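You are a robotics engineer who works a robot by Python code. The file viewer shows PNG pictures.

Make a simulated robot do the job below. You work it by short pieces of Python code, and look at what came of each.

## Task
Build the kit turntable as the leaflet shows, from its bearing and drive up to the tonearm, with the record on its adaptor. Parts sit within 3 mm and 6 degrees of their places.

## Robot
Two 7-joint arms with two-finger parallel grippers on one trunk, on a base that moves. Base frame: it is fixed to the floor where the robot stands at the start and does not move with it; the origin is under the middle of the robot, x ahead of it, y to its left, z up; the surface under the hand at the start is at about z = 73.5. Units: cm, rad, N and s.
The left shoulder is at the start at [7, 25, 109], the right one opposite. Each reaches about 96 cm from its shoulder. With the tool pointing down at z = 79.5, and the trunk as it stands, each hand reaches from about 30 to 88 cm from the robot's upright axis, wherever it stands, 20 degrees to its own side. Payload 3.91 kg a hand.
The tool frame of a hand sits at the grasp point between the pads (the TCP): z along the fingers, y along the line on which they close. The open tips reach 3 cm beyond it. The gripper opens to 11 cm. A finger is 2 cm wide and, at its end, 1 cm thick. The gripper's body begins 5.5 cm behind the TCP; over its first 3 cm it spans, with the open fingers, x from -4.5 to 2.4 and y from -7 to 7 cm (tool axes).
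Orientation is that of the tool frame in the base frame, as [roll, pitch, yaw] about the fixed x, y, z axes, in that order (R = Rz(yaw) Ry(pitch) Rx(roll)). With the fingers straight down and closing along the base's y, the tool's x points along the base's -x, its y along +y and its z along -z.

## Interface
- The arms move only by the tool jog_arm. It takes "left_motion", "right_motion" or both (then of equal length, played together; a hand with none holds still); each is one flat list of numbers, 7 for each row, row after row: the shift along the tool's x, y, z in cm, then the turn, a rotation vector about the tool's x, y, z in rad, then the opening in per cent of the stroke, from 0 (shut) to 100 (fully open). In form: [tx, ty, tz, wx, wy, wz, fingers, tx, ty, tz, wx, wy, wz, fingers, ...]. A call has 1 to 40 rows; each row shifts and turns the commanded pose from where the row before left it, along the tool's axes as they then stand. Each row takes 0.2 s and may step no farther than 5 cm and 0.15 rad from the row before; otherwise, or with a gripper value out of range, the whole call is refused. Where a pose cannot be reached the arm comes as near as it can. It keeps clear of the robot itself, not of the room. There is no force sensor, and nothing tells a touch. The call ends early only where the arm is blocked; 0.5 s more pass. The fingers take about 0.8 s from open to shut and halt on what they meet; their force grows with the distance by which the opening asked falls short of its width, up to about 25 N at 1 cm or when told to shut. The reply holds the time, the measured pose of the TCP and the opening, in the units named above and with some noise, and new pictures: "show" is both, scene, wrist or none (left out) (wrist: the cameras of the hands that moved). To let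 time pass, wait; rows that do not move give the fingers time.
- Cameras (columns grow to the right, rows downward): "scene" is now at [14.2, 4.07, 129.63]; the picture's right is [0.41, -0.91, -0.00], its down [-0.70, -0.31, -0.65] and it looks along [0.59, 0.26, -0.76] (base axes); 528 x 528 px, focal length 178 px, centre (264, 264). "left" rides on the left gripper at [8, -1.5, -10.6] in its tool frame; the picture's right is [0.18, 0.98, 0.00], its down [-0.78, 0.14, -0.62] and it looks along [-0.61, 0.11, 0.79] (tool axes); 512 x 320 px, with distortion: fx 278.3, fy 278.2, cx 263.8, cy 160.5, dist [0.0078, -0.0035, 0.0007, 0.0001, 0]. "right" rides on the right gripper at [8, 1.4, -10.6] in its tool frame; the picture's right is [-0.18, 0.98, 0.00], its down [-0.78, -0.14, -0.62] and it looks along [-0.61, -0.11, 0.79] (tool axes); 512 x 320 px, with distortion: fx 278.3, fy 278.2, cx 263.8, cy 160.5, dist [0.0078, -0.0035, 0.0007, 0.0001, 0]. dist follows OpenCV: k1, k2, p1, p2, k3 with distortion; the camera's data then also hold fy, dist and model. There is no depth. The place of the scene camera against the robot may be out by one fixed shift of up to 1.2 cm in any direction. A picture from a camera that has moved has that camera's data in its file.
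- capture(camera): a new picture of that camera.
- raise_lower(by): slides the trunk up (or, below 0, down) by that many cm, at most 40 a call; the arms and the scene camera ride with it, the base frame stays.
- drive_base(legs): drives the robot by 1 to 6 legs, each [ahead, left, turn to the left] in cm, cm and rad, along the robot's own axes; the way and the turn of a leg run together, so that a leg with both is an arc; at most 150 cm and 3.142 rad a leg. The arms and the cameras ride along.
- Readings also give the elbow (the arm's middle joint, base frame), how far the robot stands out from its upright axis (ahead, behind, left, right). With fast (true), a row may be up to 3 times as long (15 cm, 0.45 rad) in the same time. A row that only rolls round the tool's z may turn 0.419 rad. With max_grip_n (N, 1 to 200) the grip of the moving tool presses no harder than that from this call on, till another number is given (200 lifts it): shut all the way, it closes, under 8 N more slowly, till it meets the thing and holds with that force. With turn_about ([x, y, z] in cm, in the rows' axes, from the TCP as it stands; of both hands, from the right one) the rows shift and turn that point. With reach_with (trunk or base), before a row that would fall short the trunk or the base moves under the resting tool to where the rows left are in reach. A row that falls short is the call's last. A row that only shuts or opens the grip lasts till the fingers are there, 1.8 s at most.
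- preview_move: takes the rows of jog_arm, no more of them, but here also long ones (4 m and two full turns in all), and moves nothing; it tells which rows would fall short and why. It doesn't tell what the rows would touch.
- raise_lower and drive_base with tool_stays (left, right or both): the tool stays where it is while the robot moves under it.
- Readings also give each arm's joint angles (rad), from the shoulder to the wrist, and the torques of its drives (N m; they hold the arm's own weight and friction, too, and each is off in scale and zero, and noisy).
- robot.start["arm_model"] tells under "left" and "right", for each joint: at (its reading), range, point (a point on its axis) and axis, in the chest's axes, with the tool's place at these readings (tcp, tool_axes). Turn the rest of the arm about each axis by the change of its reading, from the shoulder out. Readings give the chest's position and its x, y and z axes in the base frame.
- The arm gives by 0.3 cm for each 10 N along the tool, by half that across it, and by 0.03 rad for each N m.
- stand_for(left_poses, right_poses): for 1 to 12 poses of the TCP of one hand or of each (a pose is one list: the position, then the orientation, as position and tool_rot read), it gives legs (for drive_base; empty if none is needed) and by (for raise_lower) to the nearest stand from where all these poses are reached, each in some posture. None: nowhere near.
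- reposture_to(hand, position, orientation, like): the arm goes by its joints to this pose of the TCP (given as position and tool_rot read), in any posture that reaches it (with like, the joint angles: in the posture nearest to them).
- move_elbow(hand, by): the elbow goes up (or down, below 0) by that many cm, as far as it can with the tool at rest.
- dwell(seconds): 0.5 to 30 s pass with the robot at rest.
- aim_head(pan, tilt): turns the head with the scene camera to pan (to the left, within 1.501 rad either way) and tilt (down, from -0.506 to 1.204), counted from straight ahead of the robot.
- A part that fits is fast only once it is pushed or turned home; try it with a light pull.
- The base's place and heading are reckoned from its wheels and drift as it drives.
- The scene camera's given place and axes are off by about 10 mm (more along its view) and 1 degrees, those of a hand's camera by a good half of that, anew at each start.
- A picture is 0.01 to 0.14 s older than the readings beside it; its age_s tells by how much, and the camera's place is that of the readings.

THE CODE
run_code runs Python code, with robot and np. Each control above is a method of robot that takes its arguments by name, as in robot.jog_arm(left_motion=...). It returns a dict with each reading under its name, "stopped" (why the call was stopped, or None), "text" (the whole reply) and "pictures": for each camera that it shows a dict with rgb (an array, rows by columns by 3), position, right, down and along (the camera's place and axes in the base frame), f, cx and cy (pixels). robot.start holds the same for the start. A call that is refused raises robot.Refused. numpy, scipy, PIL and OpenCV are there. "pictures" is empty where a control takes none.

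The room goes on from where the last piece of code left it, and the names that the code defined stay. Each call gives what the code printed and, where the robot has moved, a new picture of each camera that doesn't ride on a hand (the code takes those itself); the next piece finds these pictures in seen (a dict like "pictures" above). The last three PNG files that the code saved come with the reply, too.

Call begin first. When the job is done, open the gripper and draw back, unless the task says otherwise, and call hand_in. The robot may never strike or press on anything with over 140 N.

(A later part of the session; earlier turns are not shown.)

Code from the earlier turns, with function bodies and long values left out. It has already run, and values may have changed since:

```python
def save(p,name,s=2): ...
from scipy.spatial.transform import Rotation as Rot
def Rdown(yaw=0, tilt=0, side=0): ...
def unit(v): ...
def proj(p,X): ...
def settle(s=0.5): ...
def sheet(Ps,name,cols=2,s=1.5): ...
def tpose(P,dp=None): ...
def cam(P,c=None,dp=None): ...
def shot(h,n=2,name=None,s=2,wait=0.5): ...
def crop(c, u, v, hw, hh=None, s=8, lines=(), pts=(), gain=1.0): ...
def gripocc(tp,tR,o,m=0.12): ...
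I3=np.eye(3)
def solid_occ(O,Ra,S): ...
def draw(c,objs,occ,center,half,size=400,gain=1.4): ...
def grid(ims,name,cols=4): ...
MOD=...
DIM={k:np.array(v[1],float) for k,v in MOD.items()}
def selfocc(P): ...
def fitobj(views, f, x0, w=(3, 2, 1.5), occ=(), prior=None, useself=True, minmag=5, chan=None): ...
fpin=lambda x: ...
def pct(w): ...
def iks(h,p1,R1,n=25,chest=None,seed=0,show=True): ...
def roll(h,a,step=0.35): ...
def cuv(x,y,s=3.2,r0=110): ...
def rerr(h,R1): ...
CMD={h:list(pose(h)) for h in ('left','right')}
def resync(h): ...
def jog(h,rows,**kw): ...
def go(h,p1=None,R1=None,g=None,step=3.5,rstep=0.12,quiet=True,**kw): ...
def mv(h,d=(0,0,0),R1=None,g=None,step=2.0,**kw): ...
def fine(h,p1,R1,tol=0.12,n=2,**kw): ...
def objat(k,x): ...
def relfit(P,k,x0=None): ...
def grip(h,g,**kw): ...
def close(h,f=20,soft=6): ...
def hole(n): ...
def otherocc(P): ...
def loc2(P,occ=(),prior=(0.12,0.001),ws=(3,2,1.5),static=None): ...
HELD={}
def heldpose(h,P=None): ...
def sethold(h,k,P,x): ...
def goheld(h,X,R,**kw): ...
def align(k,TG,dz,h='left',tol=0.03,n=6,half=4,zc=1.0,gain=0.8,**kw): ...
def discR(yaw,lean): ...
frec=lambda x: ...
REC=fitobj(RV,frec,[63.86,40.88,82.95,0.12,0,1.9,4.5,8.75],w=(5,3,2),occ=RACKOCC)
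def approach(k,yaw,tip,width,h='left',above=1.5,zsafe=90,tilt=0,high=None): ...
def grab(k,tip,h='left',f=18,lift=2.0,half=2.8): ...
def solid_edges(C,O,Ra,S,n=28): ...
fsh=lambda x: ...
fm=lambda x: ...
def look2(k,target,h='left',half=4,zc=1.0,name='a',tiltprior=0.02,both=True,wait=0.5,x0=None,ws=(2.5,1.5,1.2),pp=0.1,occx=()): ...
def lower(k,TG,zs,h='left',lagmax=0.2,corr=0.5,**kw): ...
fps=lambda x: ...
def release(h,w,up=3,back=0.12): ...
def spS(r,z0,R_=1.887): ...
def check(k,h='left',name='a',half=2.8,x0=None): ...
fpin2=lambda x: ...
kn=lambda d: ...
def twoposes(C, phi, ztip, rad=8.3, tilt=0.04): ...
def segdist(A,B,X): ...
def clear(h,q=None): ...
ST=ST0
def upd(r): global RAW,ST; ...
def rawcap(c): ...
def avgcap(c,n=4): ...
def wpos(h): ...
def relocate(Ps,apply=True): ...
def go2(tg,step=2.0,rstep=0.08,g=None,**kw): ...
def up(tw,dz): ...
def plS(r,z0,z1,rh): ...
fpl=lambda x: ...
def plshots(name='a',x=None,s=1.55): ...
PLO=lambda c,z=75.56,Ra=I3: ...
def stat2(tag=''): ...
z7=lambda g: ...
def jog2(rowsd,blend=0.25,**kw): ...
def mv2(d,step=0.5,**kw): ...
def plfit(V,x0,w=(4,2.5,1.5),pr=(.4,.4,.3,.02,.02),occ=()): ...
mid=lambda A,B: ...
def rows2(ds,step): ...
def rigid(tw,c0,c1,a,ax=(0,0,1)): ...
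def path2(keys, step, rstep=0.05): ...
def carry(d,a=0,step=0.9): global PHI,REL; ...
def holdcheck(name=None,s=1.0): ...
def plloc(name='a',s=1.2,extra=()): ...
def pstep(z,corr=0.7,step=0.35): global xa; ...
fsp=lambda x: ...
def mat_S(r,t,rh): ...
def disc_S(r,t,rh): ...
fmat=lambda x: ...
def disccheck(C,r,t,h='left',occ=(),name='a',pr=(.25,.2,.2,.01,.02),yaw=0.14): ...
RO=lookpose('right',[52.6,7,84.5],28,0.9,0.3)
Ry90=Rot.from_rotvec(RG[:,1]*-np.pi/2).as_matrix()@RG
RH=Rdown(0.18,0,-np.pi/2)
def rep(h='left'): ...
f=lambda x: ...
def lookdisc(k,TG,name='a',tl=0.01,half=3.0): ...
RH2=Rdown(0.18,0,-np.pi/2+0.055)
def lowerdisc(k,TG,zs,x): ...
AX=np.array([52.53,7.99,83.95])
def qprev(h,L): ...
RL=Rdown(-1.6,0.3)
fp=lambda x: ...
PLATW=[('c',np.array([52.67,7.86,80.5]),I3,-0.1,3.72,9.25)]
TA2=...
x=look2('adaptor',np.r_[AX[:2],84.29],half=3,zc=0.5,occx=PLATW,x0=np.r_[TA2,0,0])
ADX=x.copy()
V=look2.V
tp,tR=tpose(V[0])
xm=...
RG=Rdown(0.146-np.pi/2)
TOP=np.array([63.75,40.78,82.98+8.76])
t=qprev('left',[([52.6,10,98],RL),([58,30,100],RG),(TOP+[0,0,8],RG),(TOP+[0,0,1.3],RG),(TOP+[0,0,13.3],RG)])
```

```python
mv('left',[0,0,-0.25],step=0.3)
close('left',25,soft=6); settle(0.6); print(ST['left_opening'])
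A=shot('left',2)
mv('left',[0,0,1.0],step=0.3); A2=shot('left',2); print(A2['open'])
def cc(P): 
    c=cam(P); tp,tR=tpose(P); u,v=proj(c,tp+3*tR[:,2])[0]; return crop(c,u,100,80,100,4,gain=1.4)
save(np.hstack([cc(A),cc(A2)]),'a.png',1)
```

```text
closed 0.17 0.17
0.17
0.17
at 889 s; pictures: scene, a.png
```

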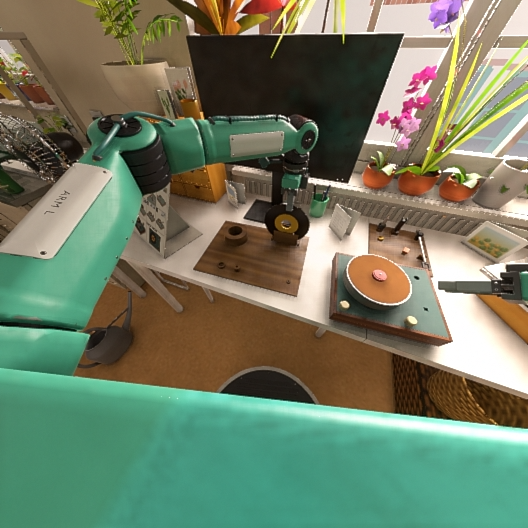

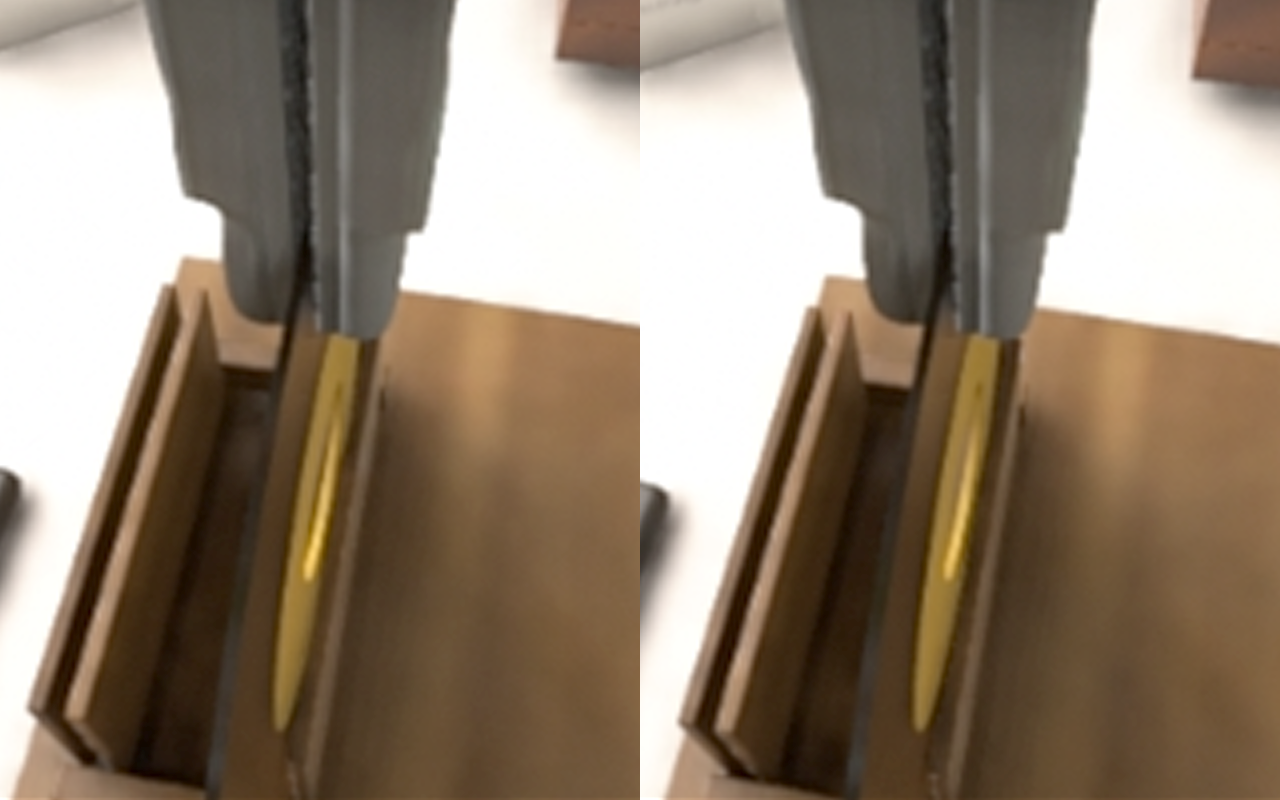

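```python
print(RO)
Rr=Rdown(0.85,0.3); pr_=np.array([48.1,1.6,98.6])
t=qprev('right',[([48,-1,98],Rdown(0.6,0.4,0.3)),(pr_,Rr)]); print(t); assert t.startswith('every')
go('right',[48,-1,98],Rdown(0.6,0.4,0.3),g=100); go('right',pr_,Rr); rep('right')
mv('left',[0,0,6],step=0.8); mv('left',[0,0,5],step=1.5); rep('left')
p=CMD['left'][0].copy()
t=qprev('left',[(p,Ry90),([52,38,102],Ry90),([48,36,97],RH)]); print(t); assert t.startswith('every')
go('left',p,Ry90,rstep=0.08); rep('left')
```

```text
(array([48.121,  2.035, 98.56 ]), array([[-0.594, -0.783,  0.184],
       [-0.748,  0.622,  0.231],
       [-0.296,  0.   , -0.955]]))
every row is in reach
[48.2  1.5 98.6] elbow [ 31. -37. 110.] [1.833, 1.508, -1.539, 2.4, -1.468, 1.477, -2.731] leaflet [83.1 87.9] open 10.96
[ 63.9  40.8 104.8] elbow [ 31.  59. 121.] [1.887, 0.059, -1.707, 1.009, 1.895, -1.642, -0.841] leaflet [33.1 33.7] open 0.17
every row is in reach
[ 63.7  40.8 104.9] elbow [26. 69. 96.] [1.196, 0.328, -0.951, 1.189, 2.468, -1.126, -1.258] leaflet [14.6 21.9] open 0.17
at 899 s; pictures: scene
```

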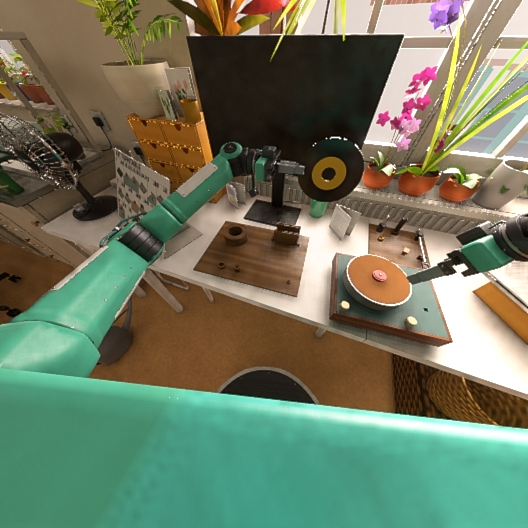

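```python
go('left',[52,38,102],Ry90); rep('left')
go('left',[48,36,97],RH,rstep=0.1); rep('left')
r=robot.move_elbow(hand='left',by=10); upd(r); rep('left')
HELD['left']=('rec',np.array([0,0.09,9.95]),None)
t=qprev('left',[([49,30,91],RH),(AX+[0,0,5]-RH@HELD['left'][1],RH),(AX+[0,0,1]-RH2@HELD['left'][1],RH2)]); print(t); assert t.startswith('every')
go('left',[49,30,91],RH); rep('left')
goheld('left',AX+[0,0,5],RH,step=2); rep('left')
A=shot('left',2); B=shot('right',2,wait=0); sheet([A,B],'a',cols=1,s=2.2)
```

```text
[ 52.1  38.  102.2] elbow [18. 74. 91.] [1.023, 0.538, -0.962, 1.684, 2.414, -0.892, -1.154] leaflet [18.  24.6] open 0.17
[48. 36. 97.] elbow [15. 76. 91.] [0.981, 0.625, -1.096, 1.82, 2.475, -0.733, 0.3] leaflet [19.9 26.6] open 0.17
[48. 36. 97.] elbow [16. 79. 98.] [1.211, 0.686, -1.407, 1.819, 2.852, -0.637, 0.0] leaflet [19.6 28.6] open 0.17
every row is in reach
[48.8 30.  90.9] elbow [18. 73. 89.] [0.977, 0.524, -1.258, 1.758, 2.527, -0.62, 0.138] leaflet [20.6 24.4] open 0.17
[50.9 17.9 88.9] elbow [24. 65. 86.] [0.96, 0.257, -1.314, 1.639, 2.353, -0.485, 0.23] leaflet [23.4 23.4] open 0.17
at 908 s; pictures: scene, a.png
```

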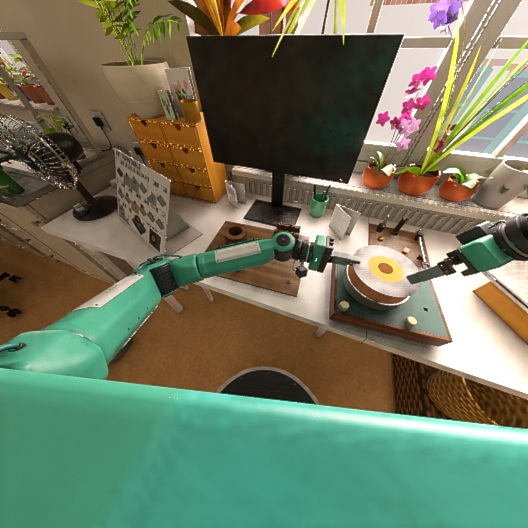

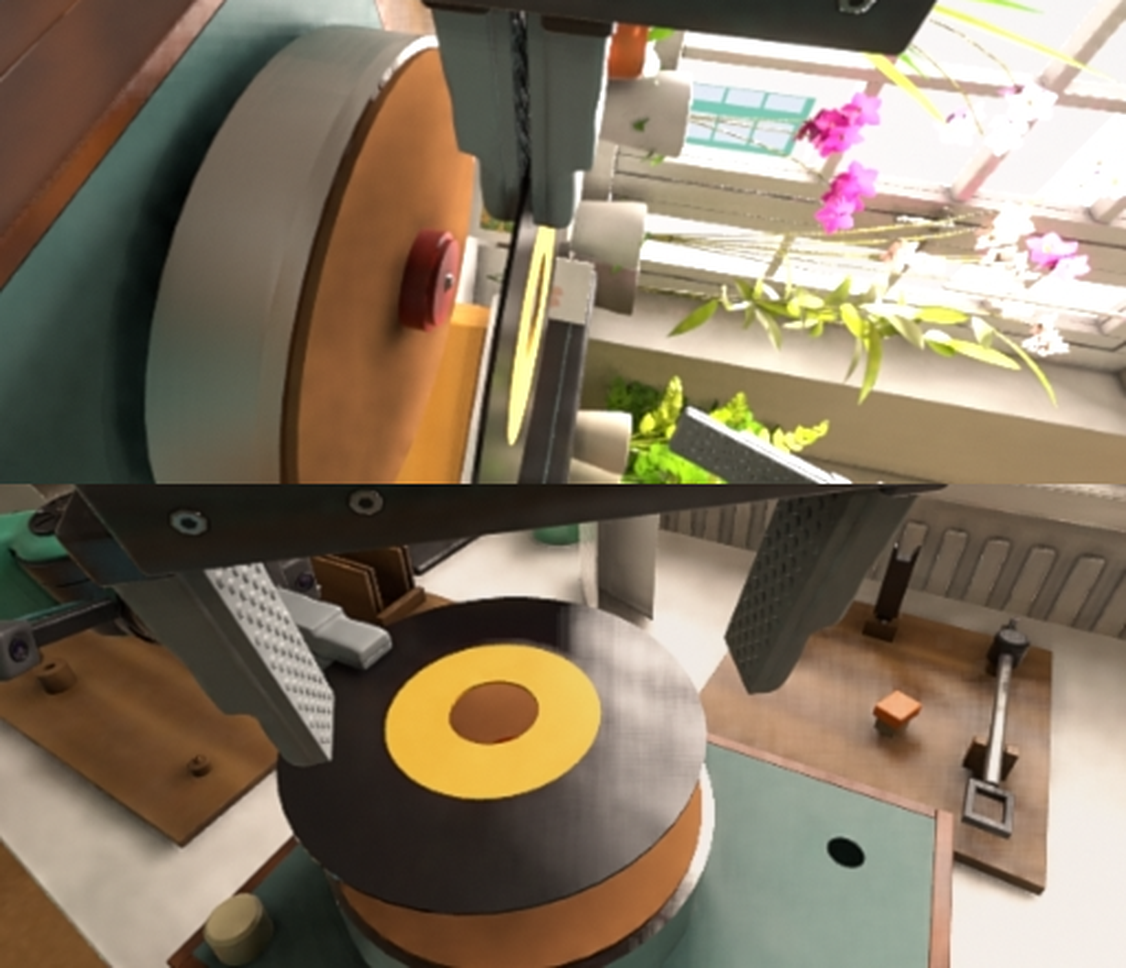

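```python
MOD['rec']=(lambda d:[('occ',0,0.18,d[0]),('ring',0.18,d[0],100),('ring',0.18,d[1],70),('ring',0.18,d[2],40)],)
xi=heldpose('left',A); print(xi)
loc2(B,PLATW+[('c',xi,I3,-0.6,0.9,9.1)]); print(B['res'],B['n'],(B['dp']*[10,10,10,1e3,1e3,1e3]).round(1))
tp,tR=tpose(A); socc=gripocc(tp,tR,A['open']+0.06,0.12)
f=lambda x:(x[:3],Rot.from_rotvec([x[3],x[4],0]).as_matrix(),MOD['rec'][0](x[5:8]))
x=fitobj([A,B],f,np.r_[xi,0,0,8.7,4.5,1.88],w=(6,4,2.5,1.5),occ=socc,prior=[.4,.4,.1,.03,.03,.1,.1,.05])
print(x,fitobj.info)
ims=[draw(cam(Q),[f(x)],socc+selfocc(Q),x[:3],10,700) for Q in (A,B)]+[draw(cam(Q),[f(x),objat('adaptor',ADX)],socc+selfocc(Q),x[:3]-[0,0,2],5,700) for Q in (A,B)]
grid(ims,'a',2)
```

```text
[52.612  8.12  88.799]
0.08576241175300614 120 [-0.2  0.  -1.2  0.5  0.6 -1.3]
[52.112  8.155 88.797  0.003  0.001  8.747  4.53   1.902] {'med': 0.1584102384307159, 'n': [104, 191], 'sd': array([0.006, 0.006, 0.004, 0.001, 0.001, 0.008, 0.006, 0.008])}
at 908 s; pictures: a.png
```

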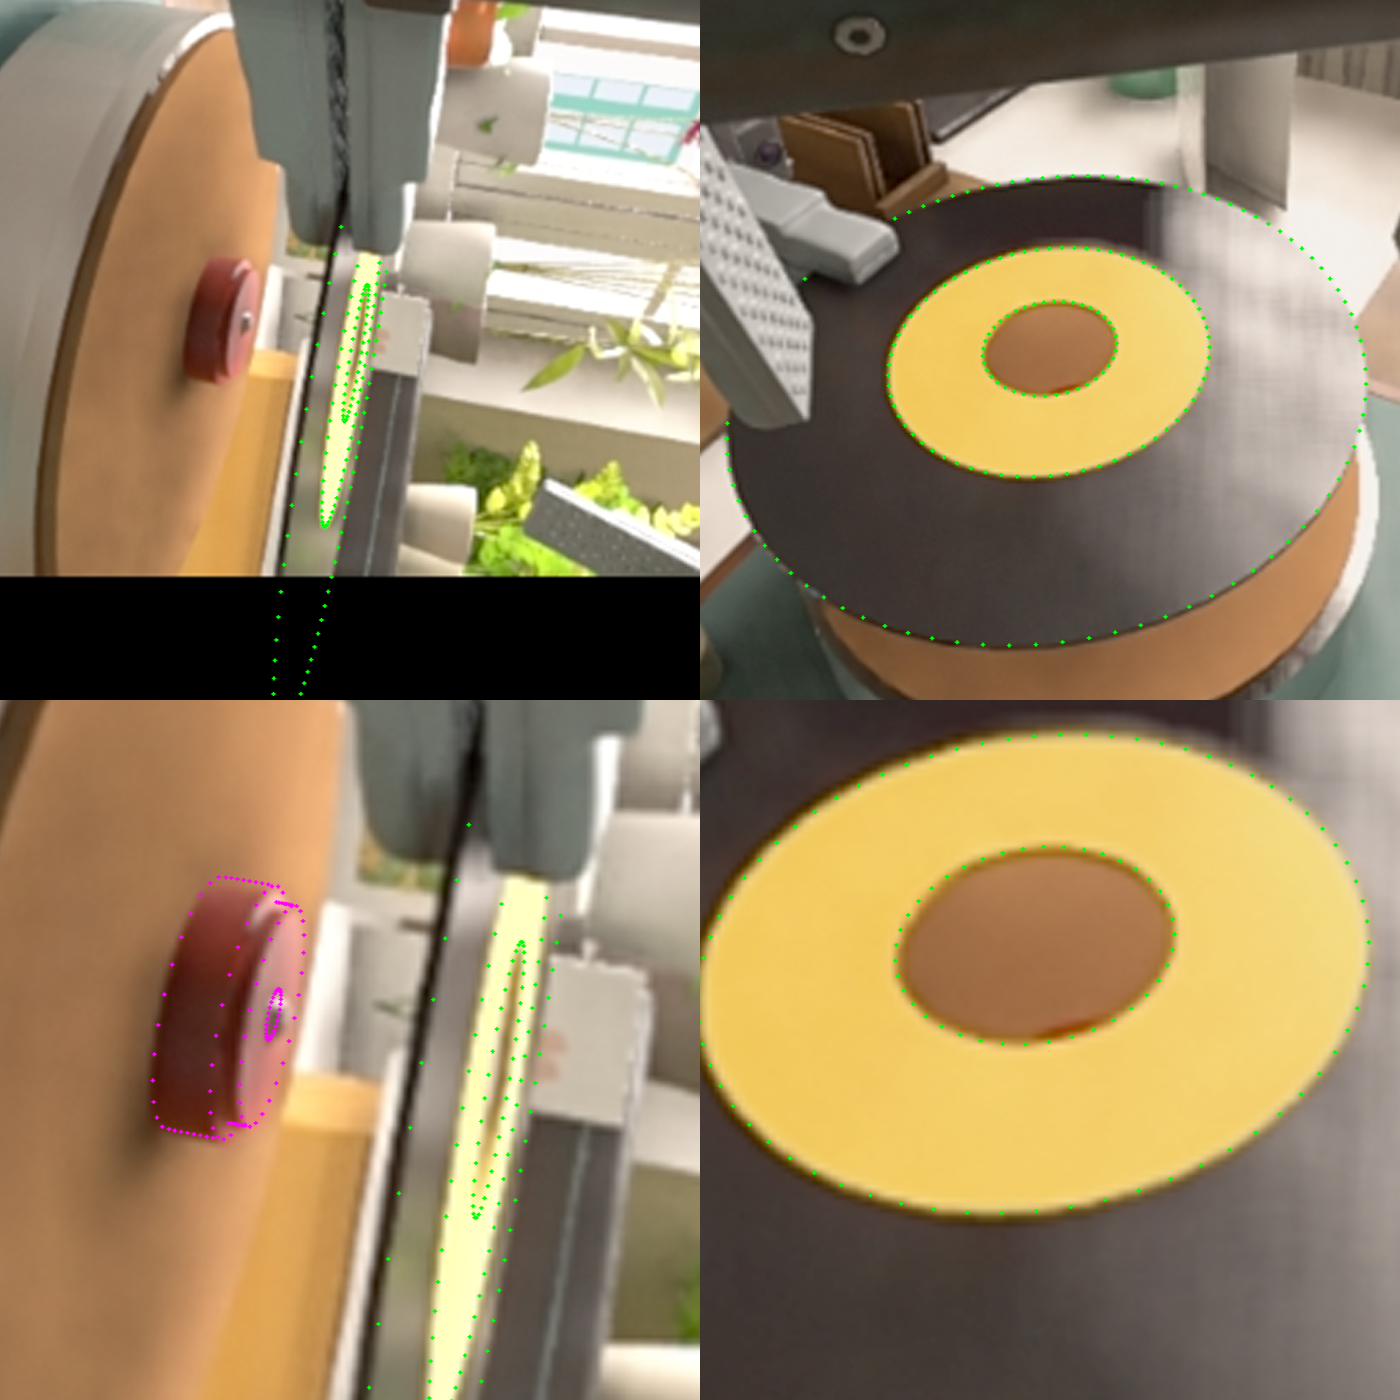

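```python
DIM['rec']=x[5:8].copy(); sethold('left','rec',A,x[:5])
TR=np.array([52.665,7.87,84.30]); RH3=Rdown(0.18,0,-np.pi/2+0.078)
PLAT=[('c',np.array([52.67,7.88,80.5]),I3,-0.1,3.6,9.1)]
lookdisc.occ=solid_occ(*objat('adaptor',ADX)); lookdisc.objs=[objat('adaptor',ADX)]
goheld('left',TR+[0,0,2.8],RH3,step=0.8); mv('left',[0,0,-1.0],step=0.4)
x=lookdisc('rec',TR,half=3.5)
for i in range(3):
    e=TR-x[:3]
    if np.hypot(*e[:2])<0.05: break
    mv('left',np.r_[e[:2]*0.7,(e[2]+1.6)*0.6]); x=lookdisc('rec',TR,half=3.5)
```

```text
held [0.485 0.094 9.827]
loc 0.09 130 [-0.3  0.  -1.1] fit 0.23 [103, 186]
  via tool d mm [ 0.48 -0.09 19.22] | fit d mm [-0.48 -1.13 18.94] tilt [71. 14.] open 0.17 lag [0.6 0.1 0.8] [24.72, -1.48, 10.05, 6.15]
loc 0.09 129 [-0.3  0.  -1.2] fit 0.17 [110, 187]
  via tool d mm [-0.41  0.02 16.25] | fit d mm [-0.69  0.35 16.26] tilt [73. 12.] open 0.17 lag [-0.6 -0.6 -0.3] [24.38, -2.75, 9.71, 4.72]
loc 0.09 130 [-0.3  0.  -1.1] fit 0.19 [109, 187]
  via tool d mm [-0.15  0.87 16.25] | fit d mm [-0.02  0.7  16.17] tilt [72. 12.] open 0.17 lag [-0.8  0.5 -0.1] [23.81, -3.05, 9.95, 5.2]
loc 0.1 130 [-0.3  0.  -1.1] fit 0.2 [107, 189]
  via tool d mm [-0.4   0.87 16.6 ] | fit d mm [-0.71  0.16 16.4 ] tilt [72. 13.] open 0.17 lag [-1.1  1.   0.3] [23.67, -2.55, 9.59, 4.97]
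at 914 s; pictures: scene, a.png
```

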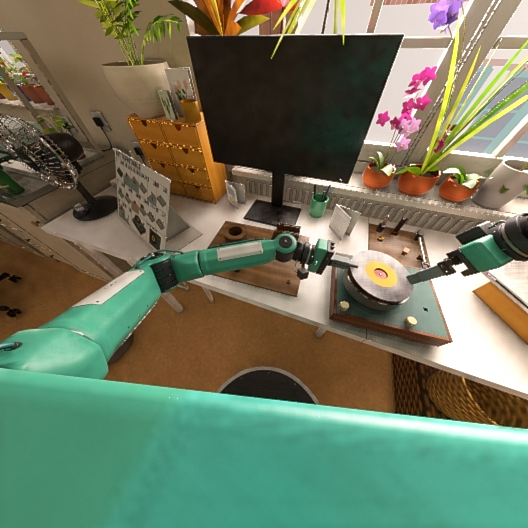

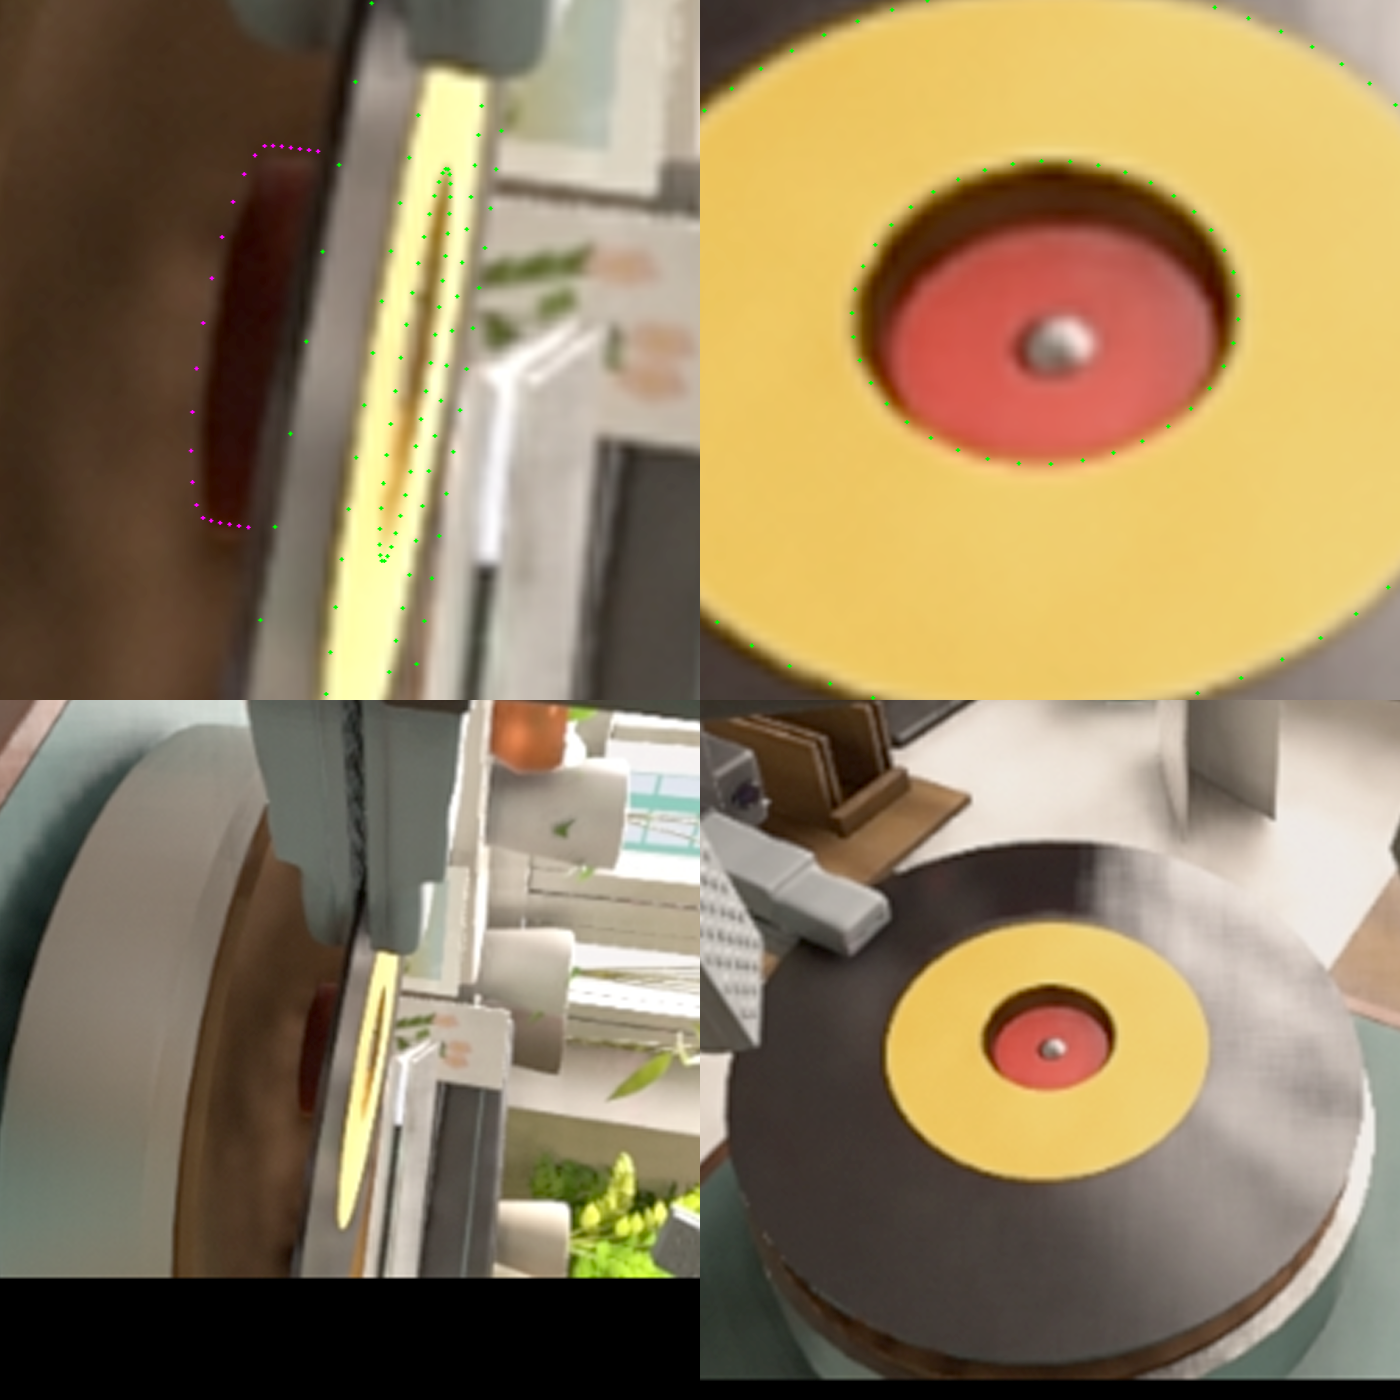

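```python
x=lowerdisc('rec',TR,[1.3,1.05],x)
def relfit():
    A,B=lookdisc.V
    fa=lambda y:(np.r_[y[:2],ADX[2]],Rot.from_rotvec([0.018,0.007,0]).as_matrix(),[('ring',1.16,1.611,40)])
    y=fitobj([B],fa,ADX[:2],w=(2,1.5,1.2),prior=[.1,.1],chan=[1.4,-1,-0.4]); print('adaptor now',y,fitobj.info['med'],'rec-adaptor mm',((x[:2]-y)*10).round(2))
    return y
y=relfit()
```

```text
loc 0.09 129 [-0.3  0.  -1.2] fit 0.2 [108, 190]
  via tool d mm [-0.16 -0.03 13.5 ] | fit d mm [-0.35  0.01 13.47] tilt [73. 12.] open 0.17 lag [-1.1  0.2  0.6] [23.69, -2.87, 9.93, 5.67]
loc 0.08 130 [-0.3  0.  -1.1] fit 0.16 [103, 193]
  via tool d mm [ 0.55  0.6  10.  ] | fit d mm [ 0.47  0.4  10.39] tilt [66. 12.] open 0.17 lag [-0.5  0.8  0. ] [23.44, -2.69, 10.2, 5.15]
adaptor now [52.668  7.928] 0.07771881301931655 rec-adaptor mm [ 0.44 -0.18]
at 916 s; pictures: scene, a.png
```

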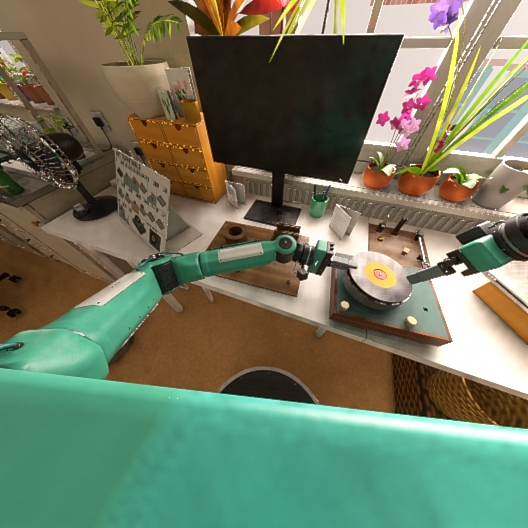

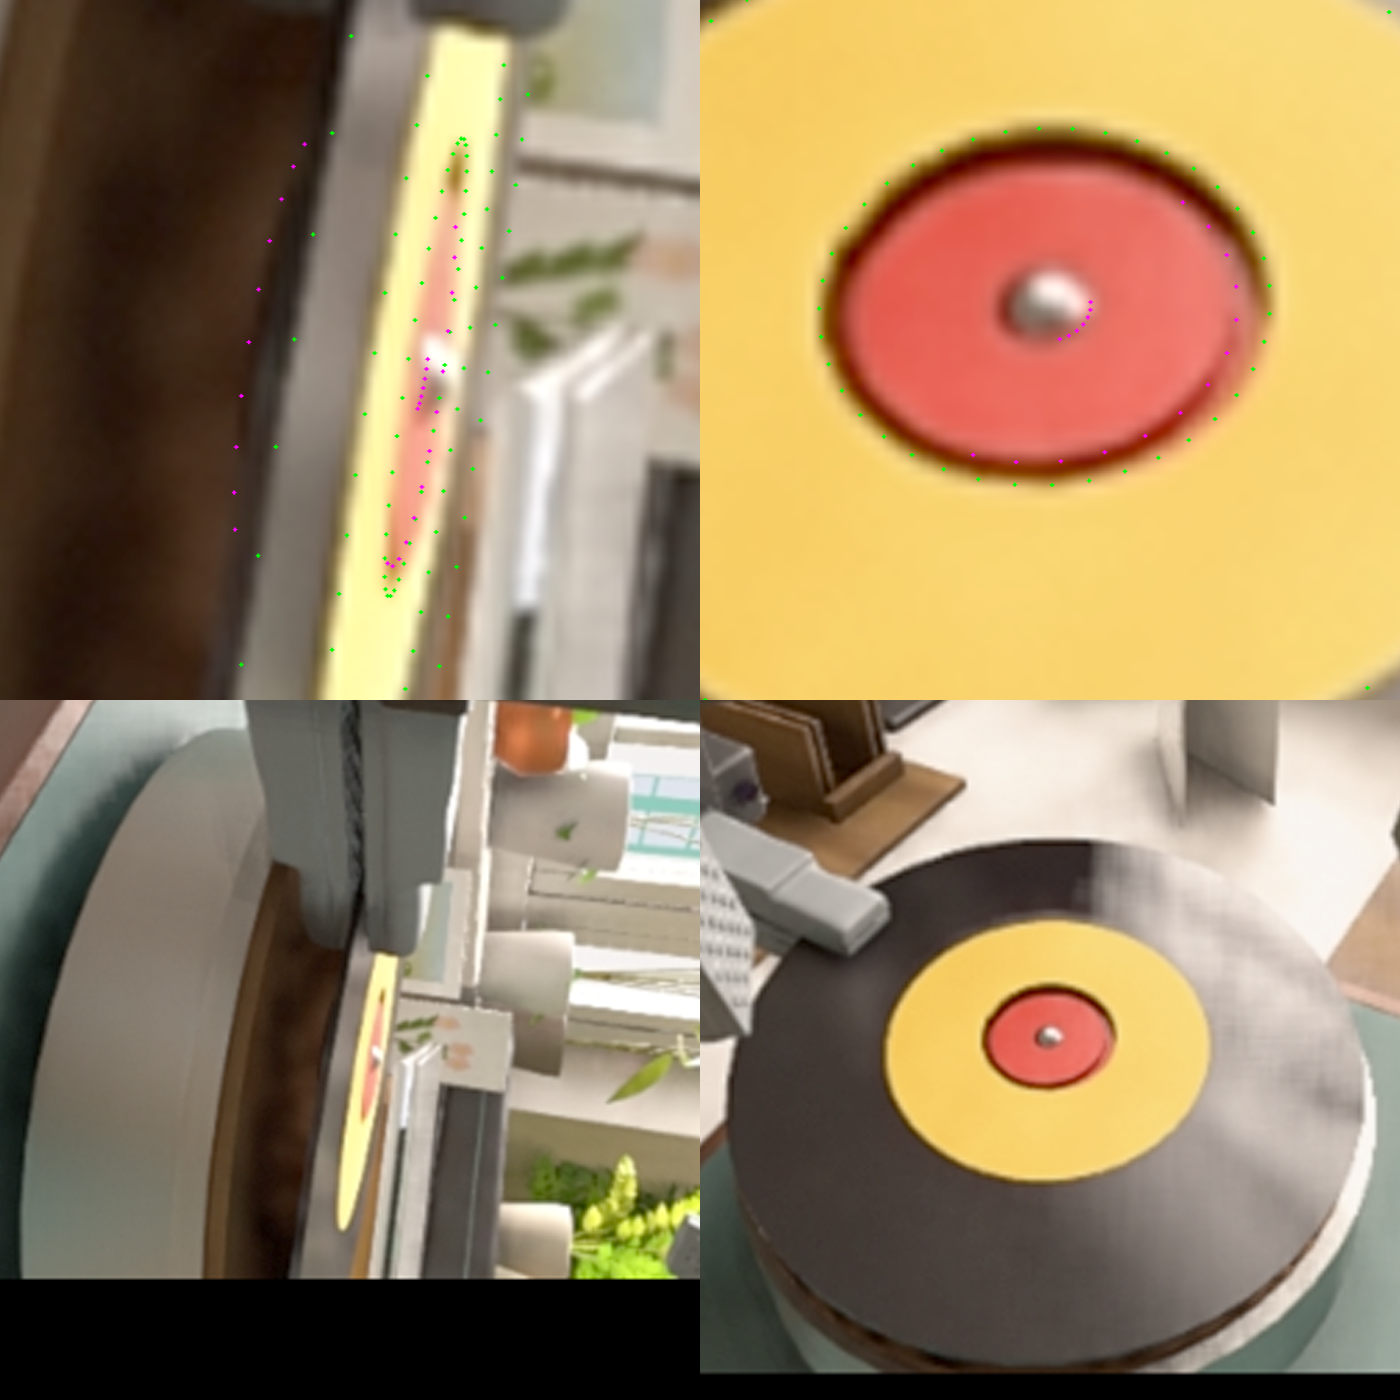

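```python
TR2=np.array([52.66,7.90,84.30])
x=lowerdisc('rec',TR2,[0.86,0.72],x); y=relfit()
```

```text
loc 0.1 129 [-0.3  0.1 -1.1] fit 0.15 [110, 186]
  via tool d mm [ 1.11 -0.22  8.43] | fit d mm [ 0.25 -0.68  9.65] tilt [52. 13.] open 0.17 lag [ 0.1  0.3 -0.2] [22.85, -1.67, 8.4, 5.01]
loc 0.09 131 [-0.3  0.  -1.1] fit 0.24 [61, 177]
  via tool d mm [-0.13  0.66  6.53] | fit d mm [0.49 0.3  8.28] tilt [42. 19.] open 0.19 lag [-1.   1.   0.3] [21.42, -3.05, 7.65, 4.1]
adaptor now [52.552  7.912] 0.1908082090851604 rec-adaptor mm [1.57 0.17]
at 919 s; pictures: scene, a.png
```

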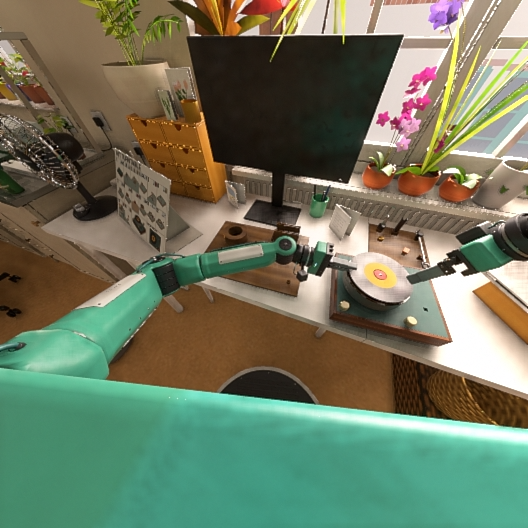

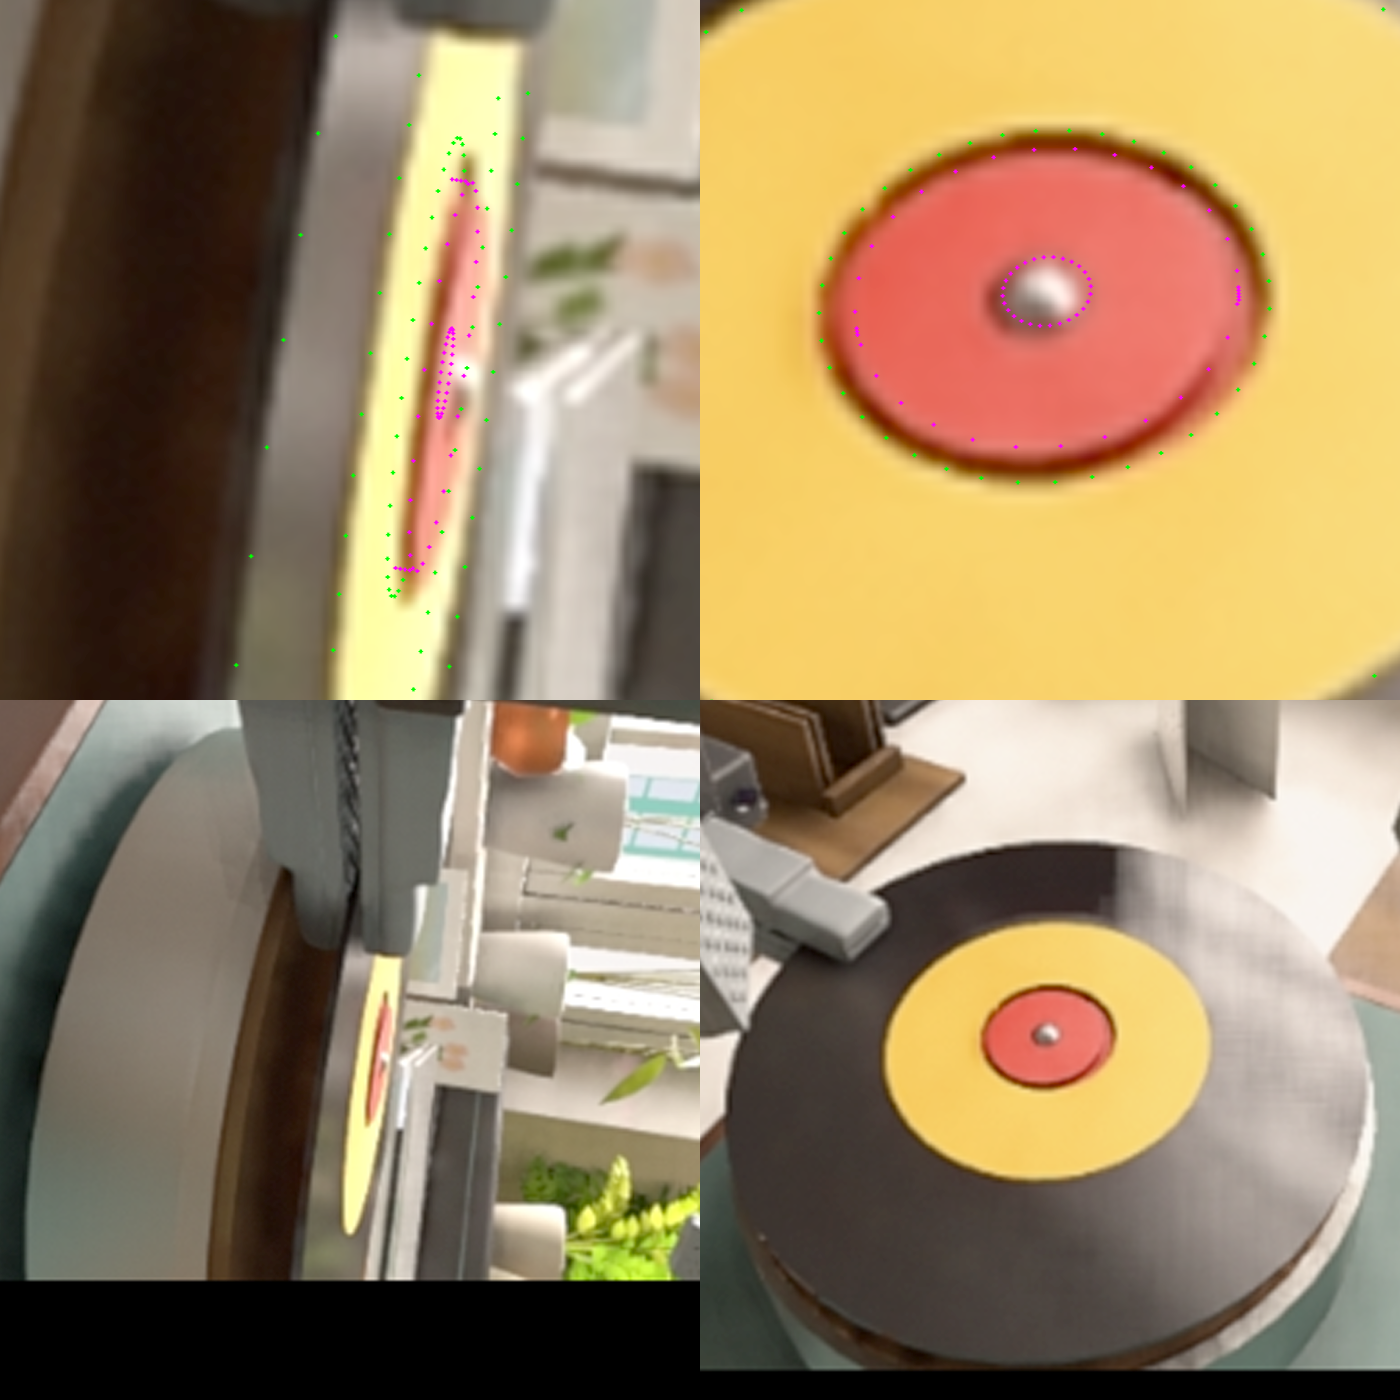

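```python
mv('left',[0,0,0.45],step=0.15)
x=lookdisc('rec',TR2); y=relfit()
```

```text
loc 0.09 130 [-0.3  0.1 -1.2] fit 0.18 [96, 186]
  via tool d mm [ 1.54 -0.49 10.44] | fit d mm [-0.05 -0.15 10.68] tilt [72. 13.] open 0.16 lag [ 0.5 -0.3  0.4] [24.25, -2.48, 9.98, 5.29]
adaptor now [52.639  7.917] 0.108029511703889 rec-adaptor mm [ 0.15 -0.32]
at 921 s; pictures: scene, a.png
```

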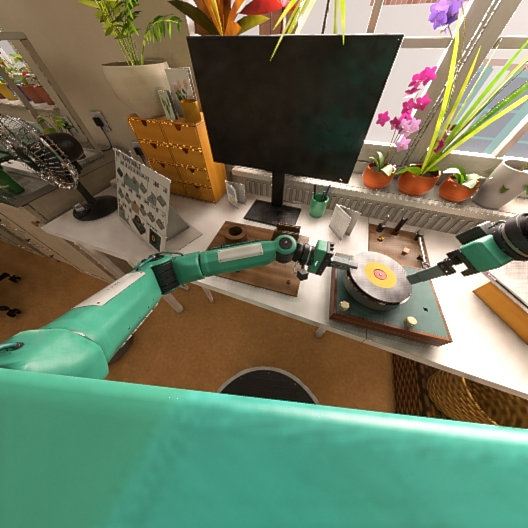

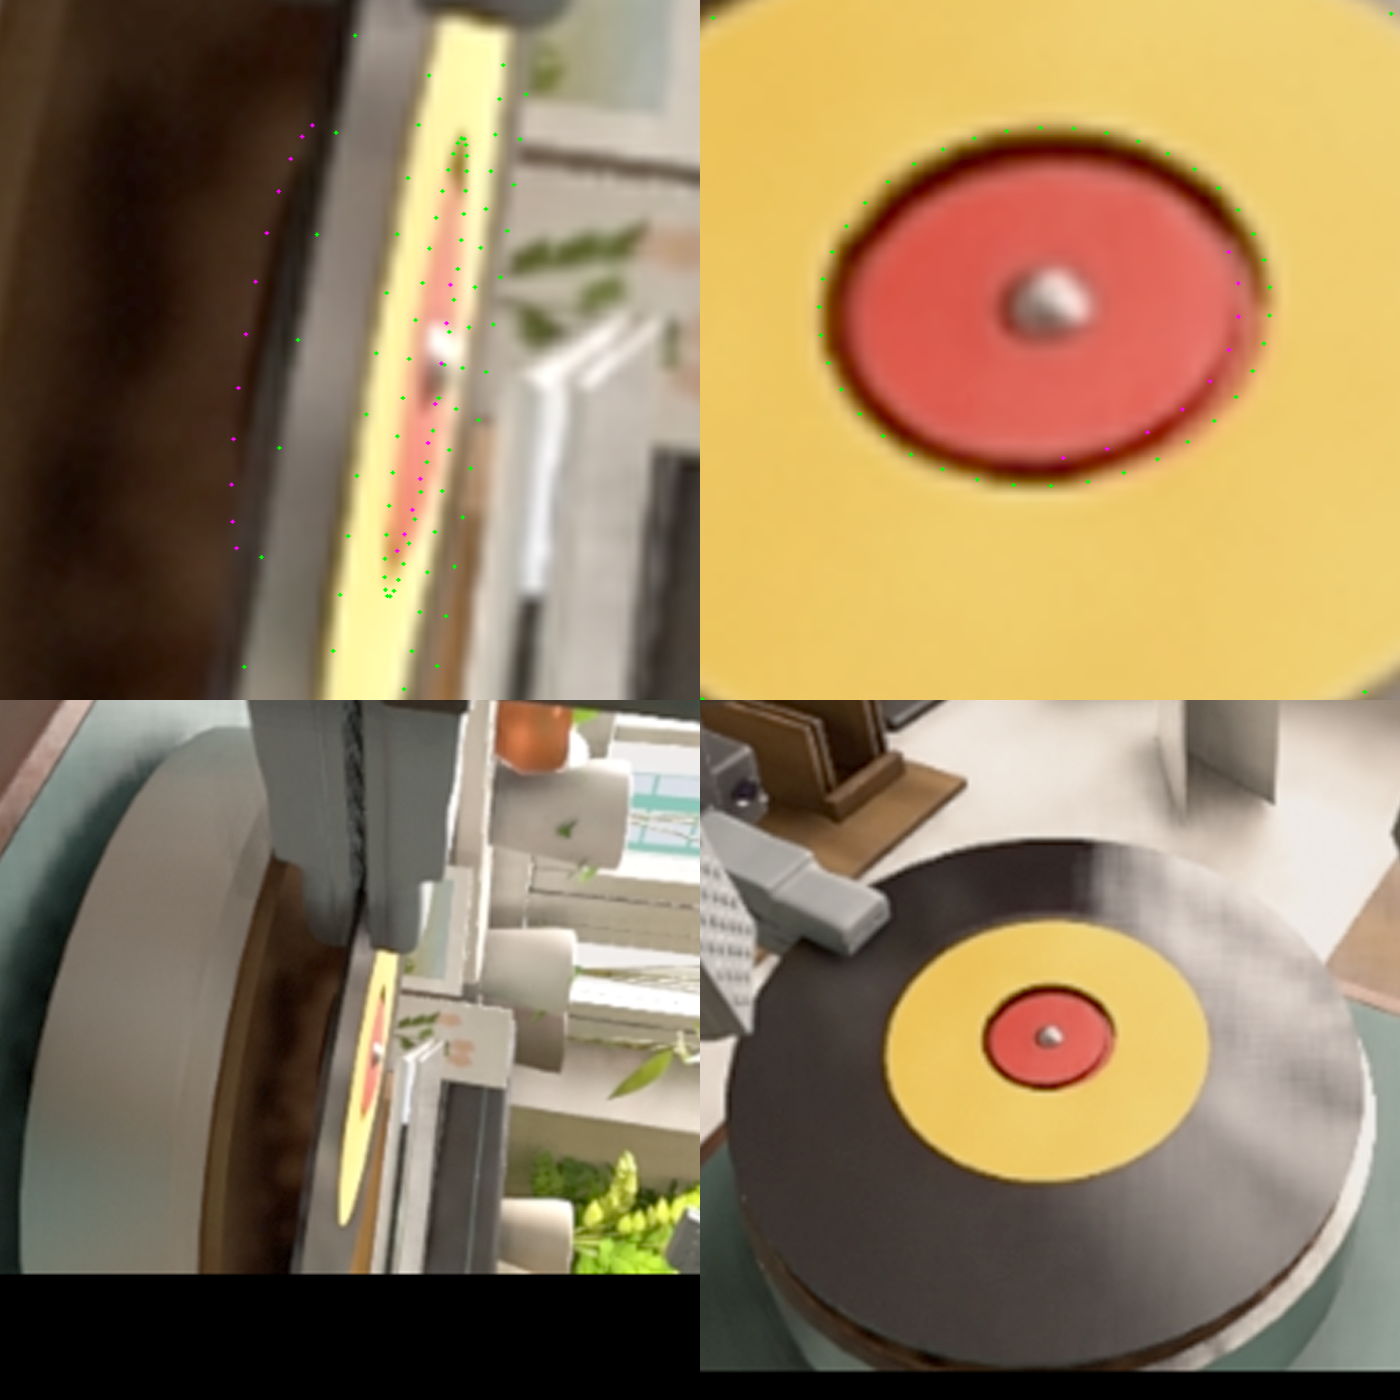

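```python
fw=unit(RH3[:,2]*[1,1,0])
for i in range(4):
    e=y+0.11*fw[:2]-x[:2]+[-0.01,0]
    if abs(e@[fw[1],-fw[0]])<0.03 and abs(e@fw[:2])<0.05: break
    mv('left',np.r_[e*0.7,0]); x=lookdisc('rec',TR2); y=relfit()
mv('left',[0,0,-0.13],step=0.1); x=lookdisc('rec',TR2); y=relfit()
```

```text
loc 0.1 129 [-0.3  0.  -1.1] fit 0.18 [93, 183]
  via tool d mm [ 1.49 -0.59 11.54] | fit d mm [ 0.13 -1.21 11.47] tilt [73. 13.] open 0.16 lag [0.5 0.2 1.5] [23.82, -2.35, 9.75, 5.54]
adaptor now [52.661  7.886] 0.04745640569944873 rec-adaptor mm [ 0.11 -1.07]
loc 0.09 131 [-0.3  0.  -1.1] fit 0.14 [102, 182]
  via tool d mm [ 1.09 -0.89  9.54] | fit d mm [ 0.23 -0.87  9.66] tilt [73. 11.] open 0.16 lag [ 0.1 -0.1  0.8] [23.47, -1.99, 9.95, 5.16]
adaptor now [52.624  7.865] 0.11885839954004851 rec-adaptor mm [ 0.59 -0.51]
at 923 s; pictures: scene, a.png
```

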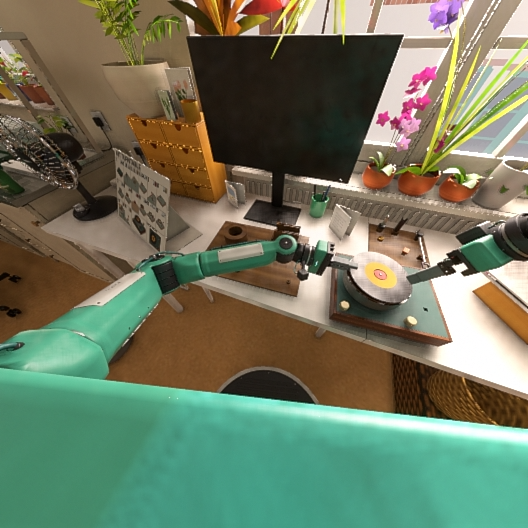

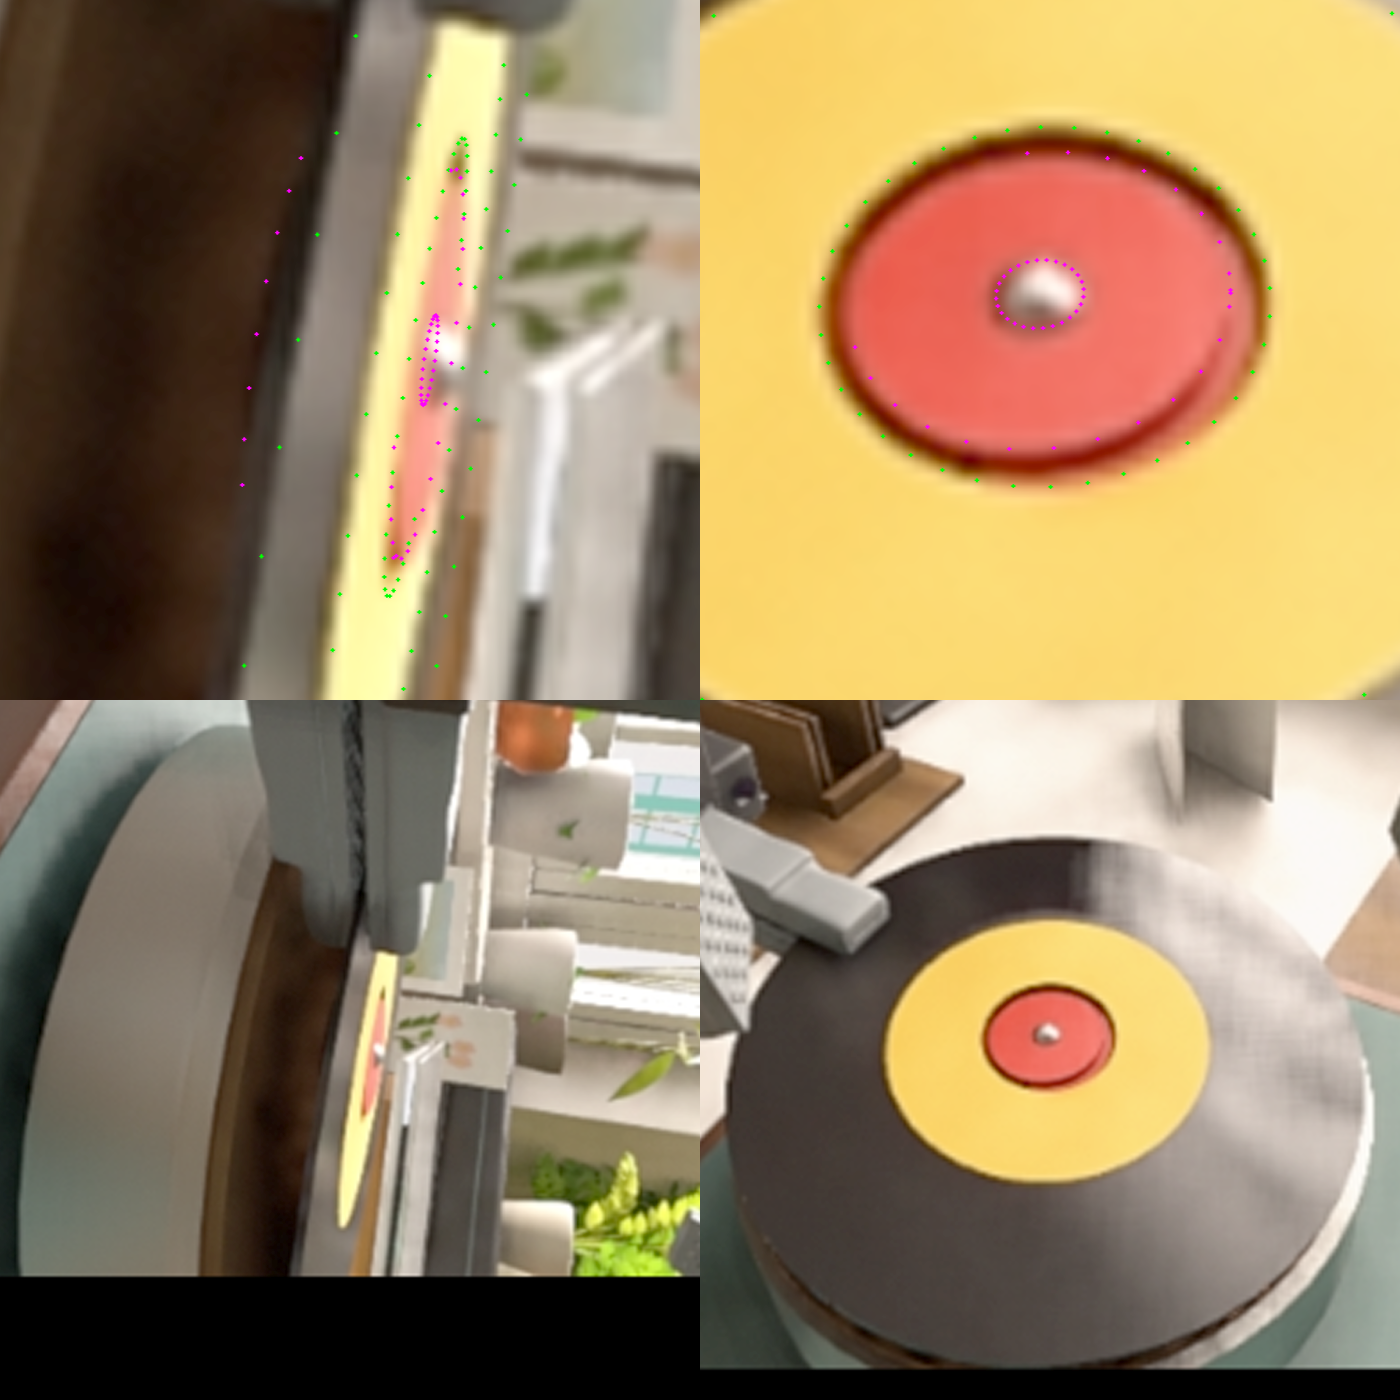

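```python
mv('left',[-0.06,0.05,-0.06],step=0.1); x=lookdisc('rec',TR2); y=relfit()
mv('left',[-0.02,0.04,-0.08],step=0.1); x=lookdisc('rec',TR2); y=relfit()
```

```text
loc 0.1 128 [-0.2  0.  -1.2] fit 0.16 [102, 180]
  via tool d mm [0.06 0.39 9.22] | fit d mm [-0.62 -0.37  9.76] tilt [63. 15.] open 0.16 lag [-0.3  0.7  0.9] [22.89, -2.44, 9.68, 5.08]
adaptor now [52.547  7.91 ] 0.1091802796334275 rec-adaptor mm [ 0.51 -0.47]
loc 0.09 129 [-0.3  0.  -1.1] fit 0.13 [98, 179]
  via tool d mm [ 0.16 -0.03  7.53] | fit d mm [-0.47 -0.03  8.68] tilt [57. 14.] open 0.16 lag [ 0.2 -0.1 -0.1] [23.3, -2.21, 9.39, 4.79]
adaptor now [52.516  7.895] 0.1672131097346757 rec-adaptor mm [0.97 0.02]
at 925 s; pictures: scene, a.png
```

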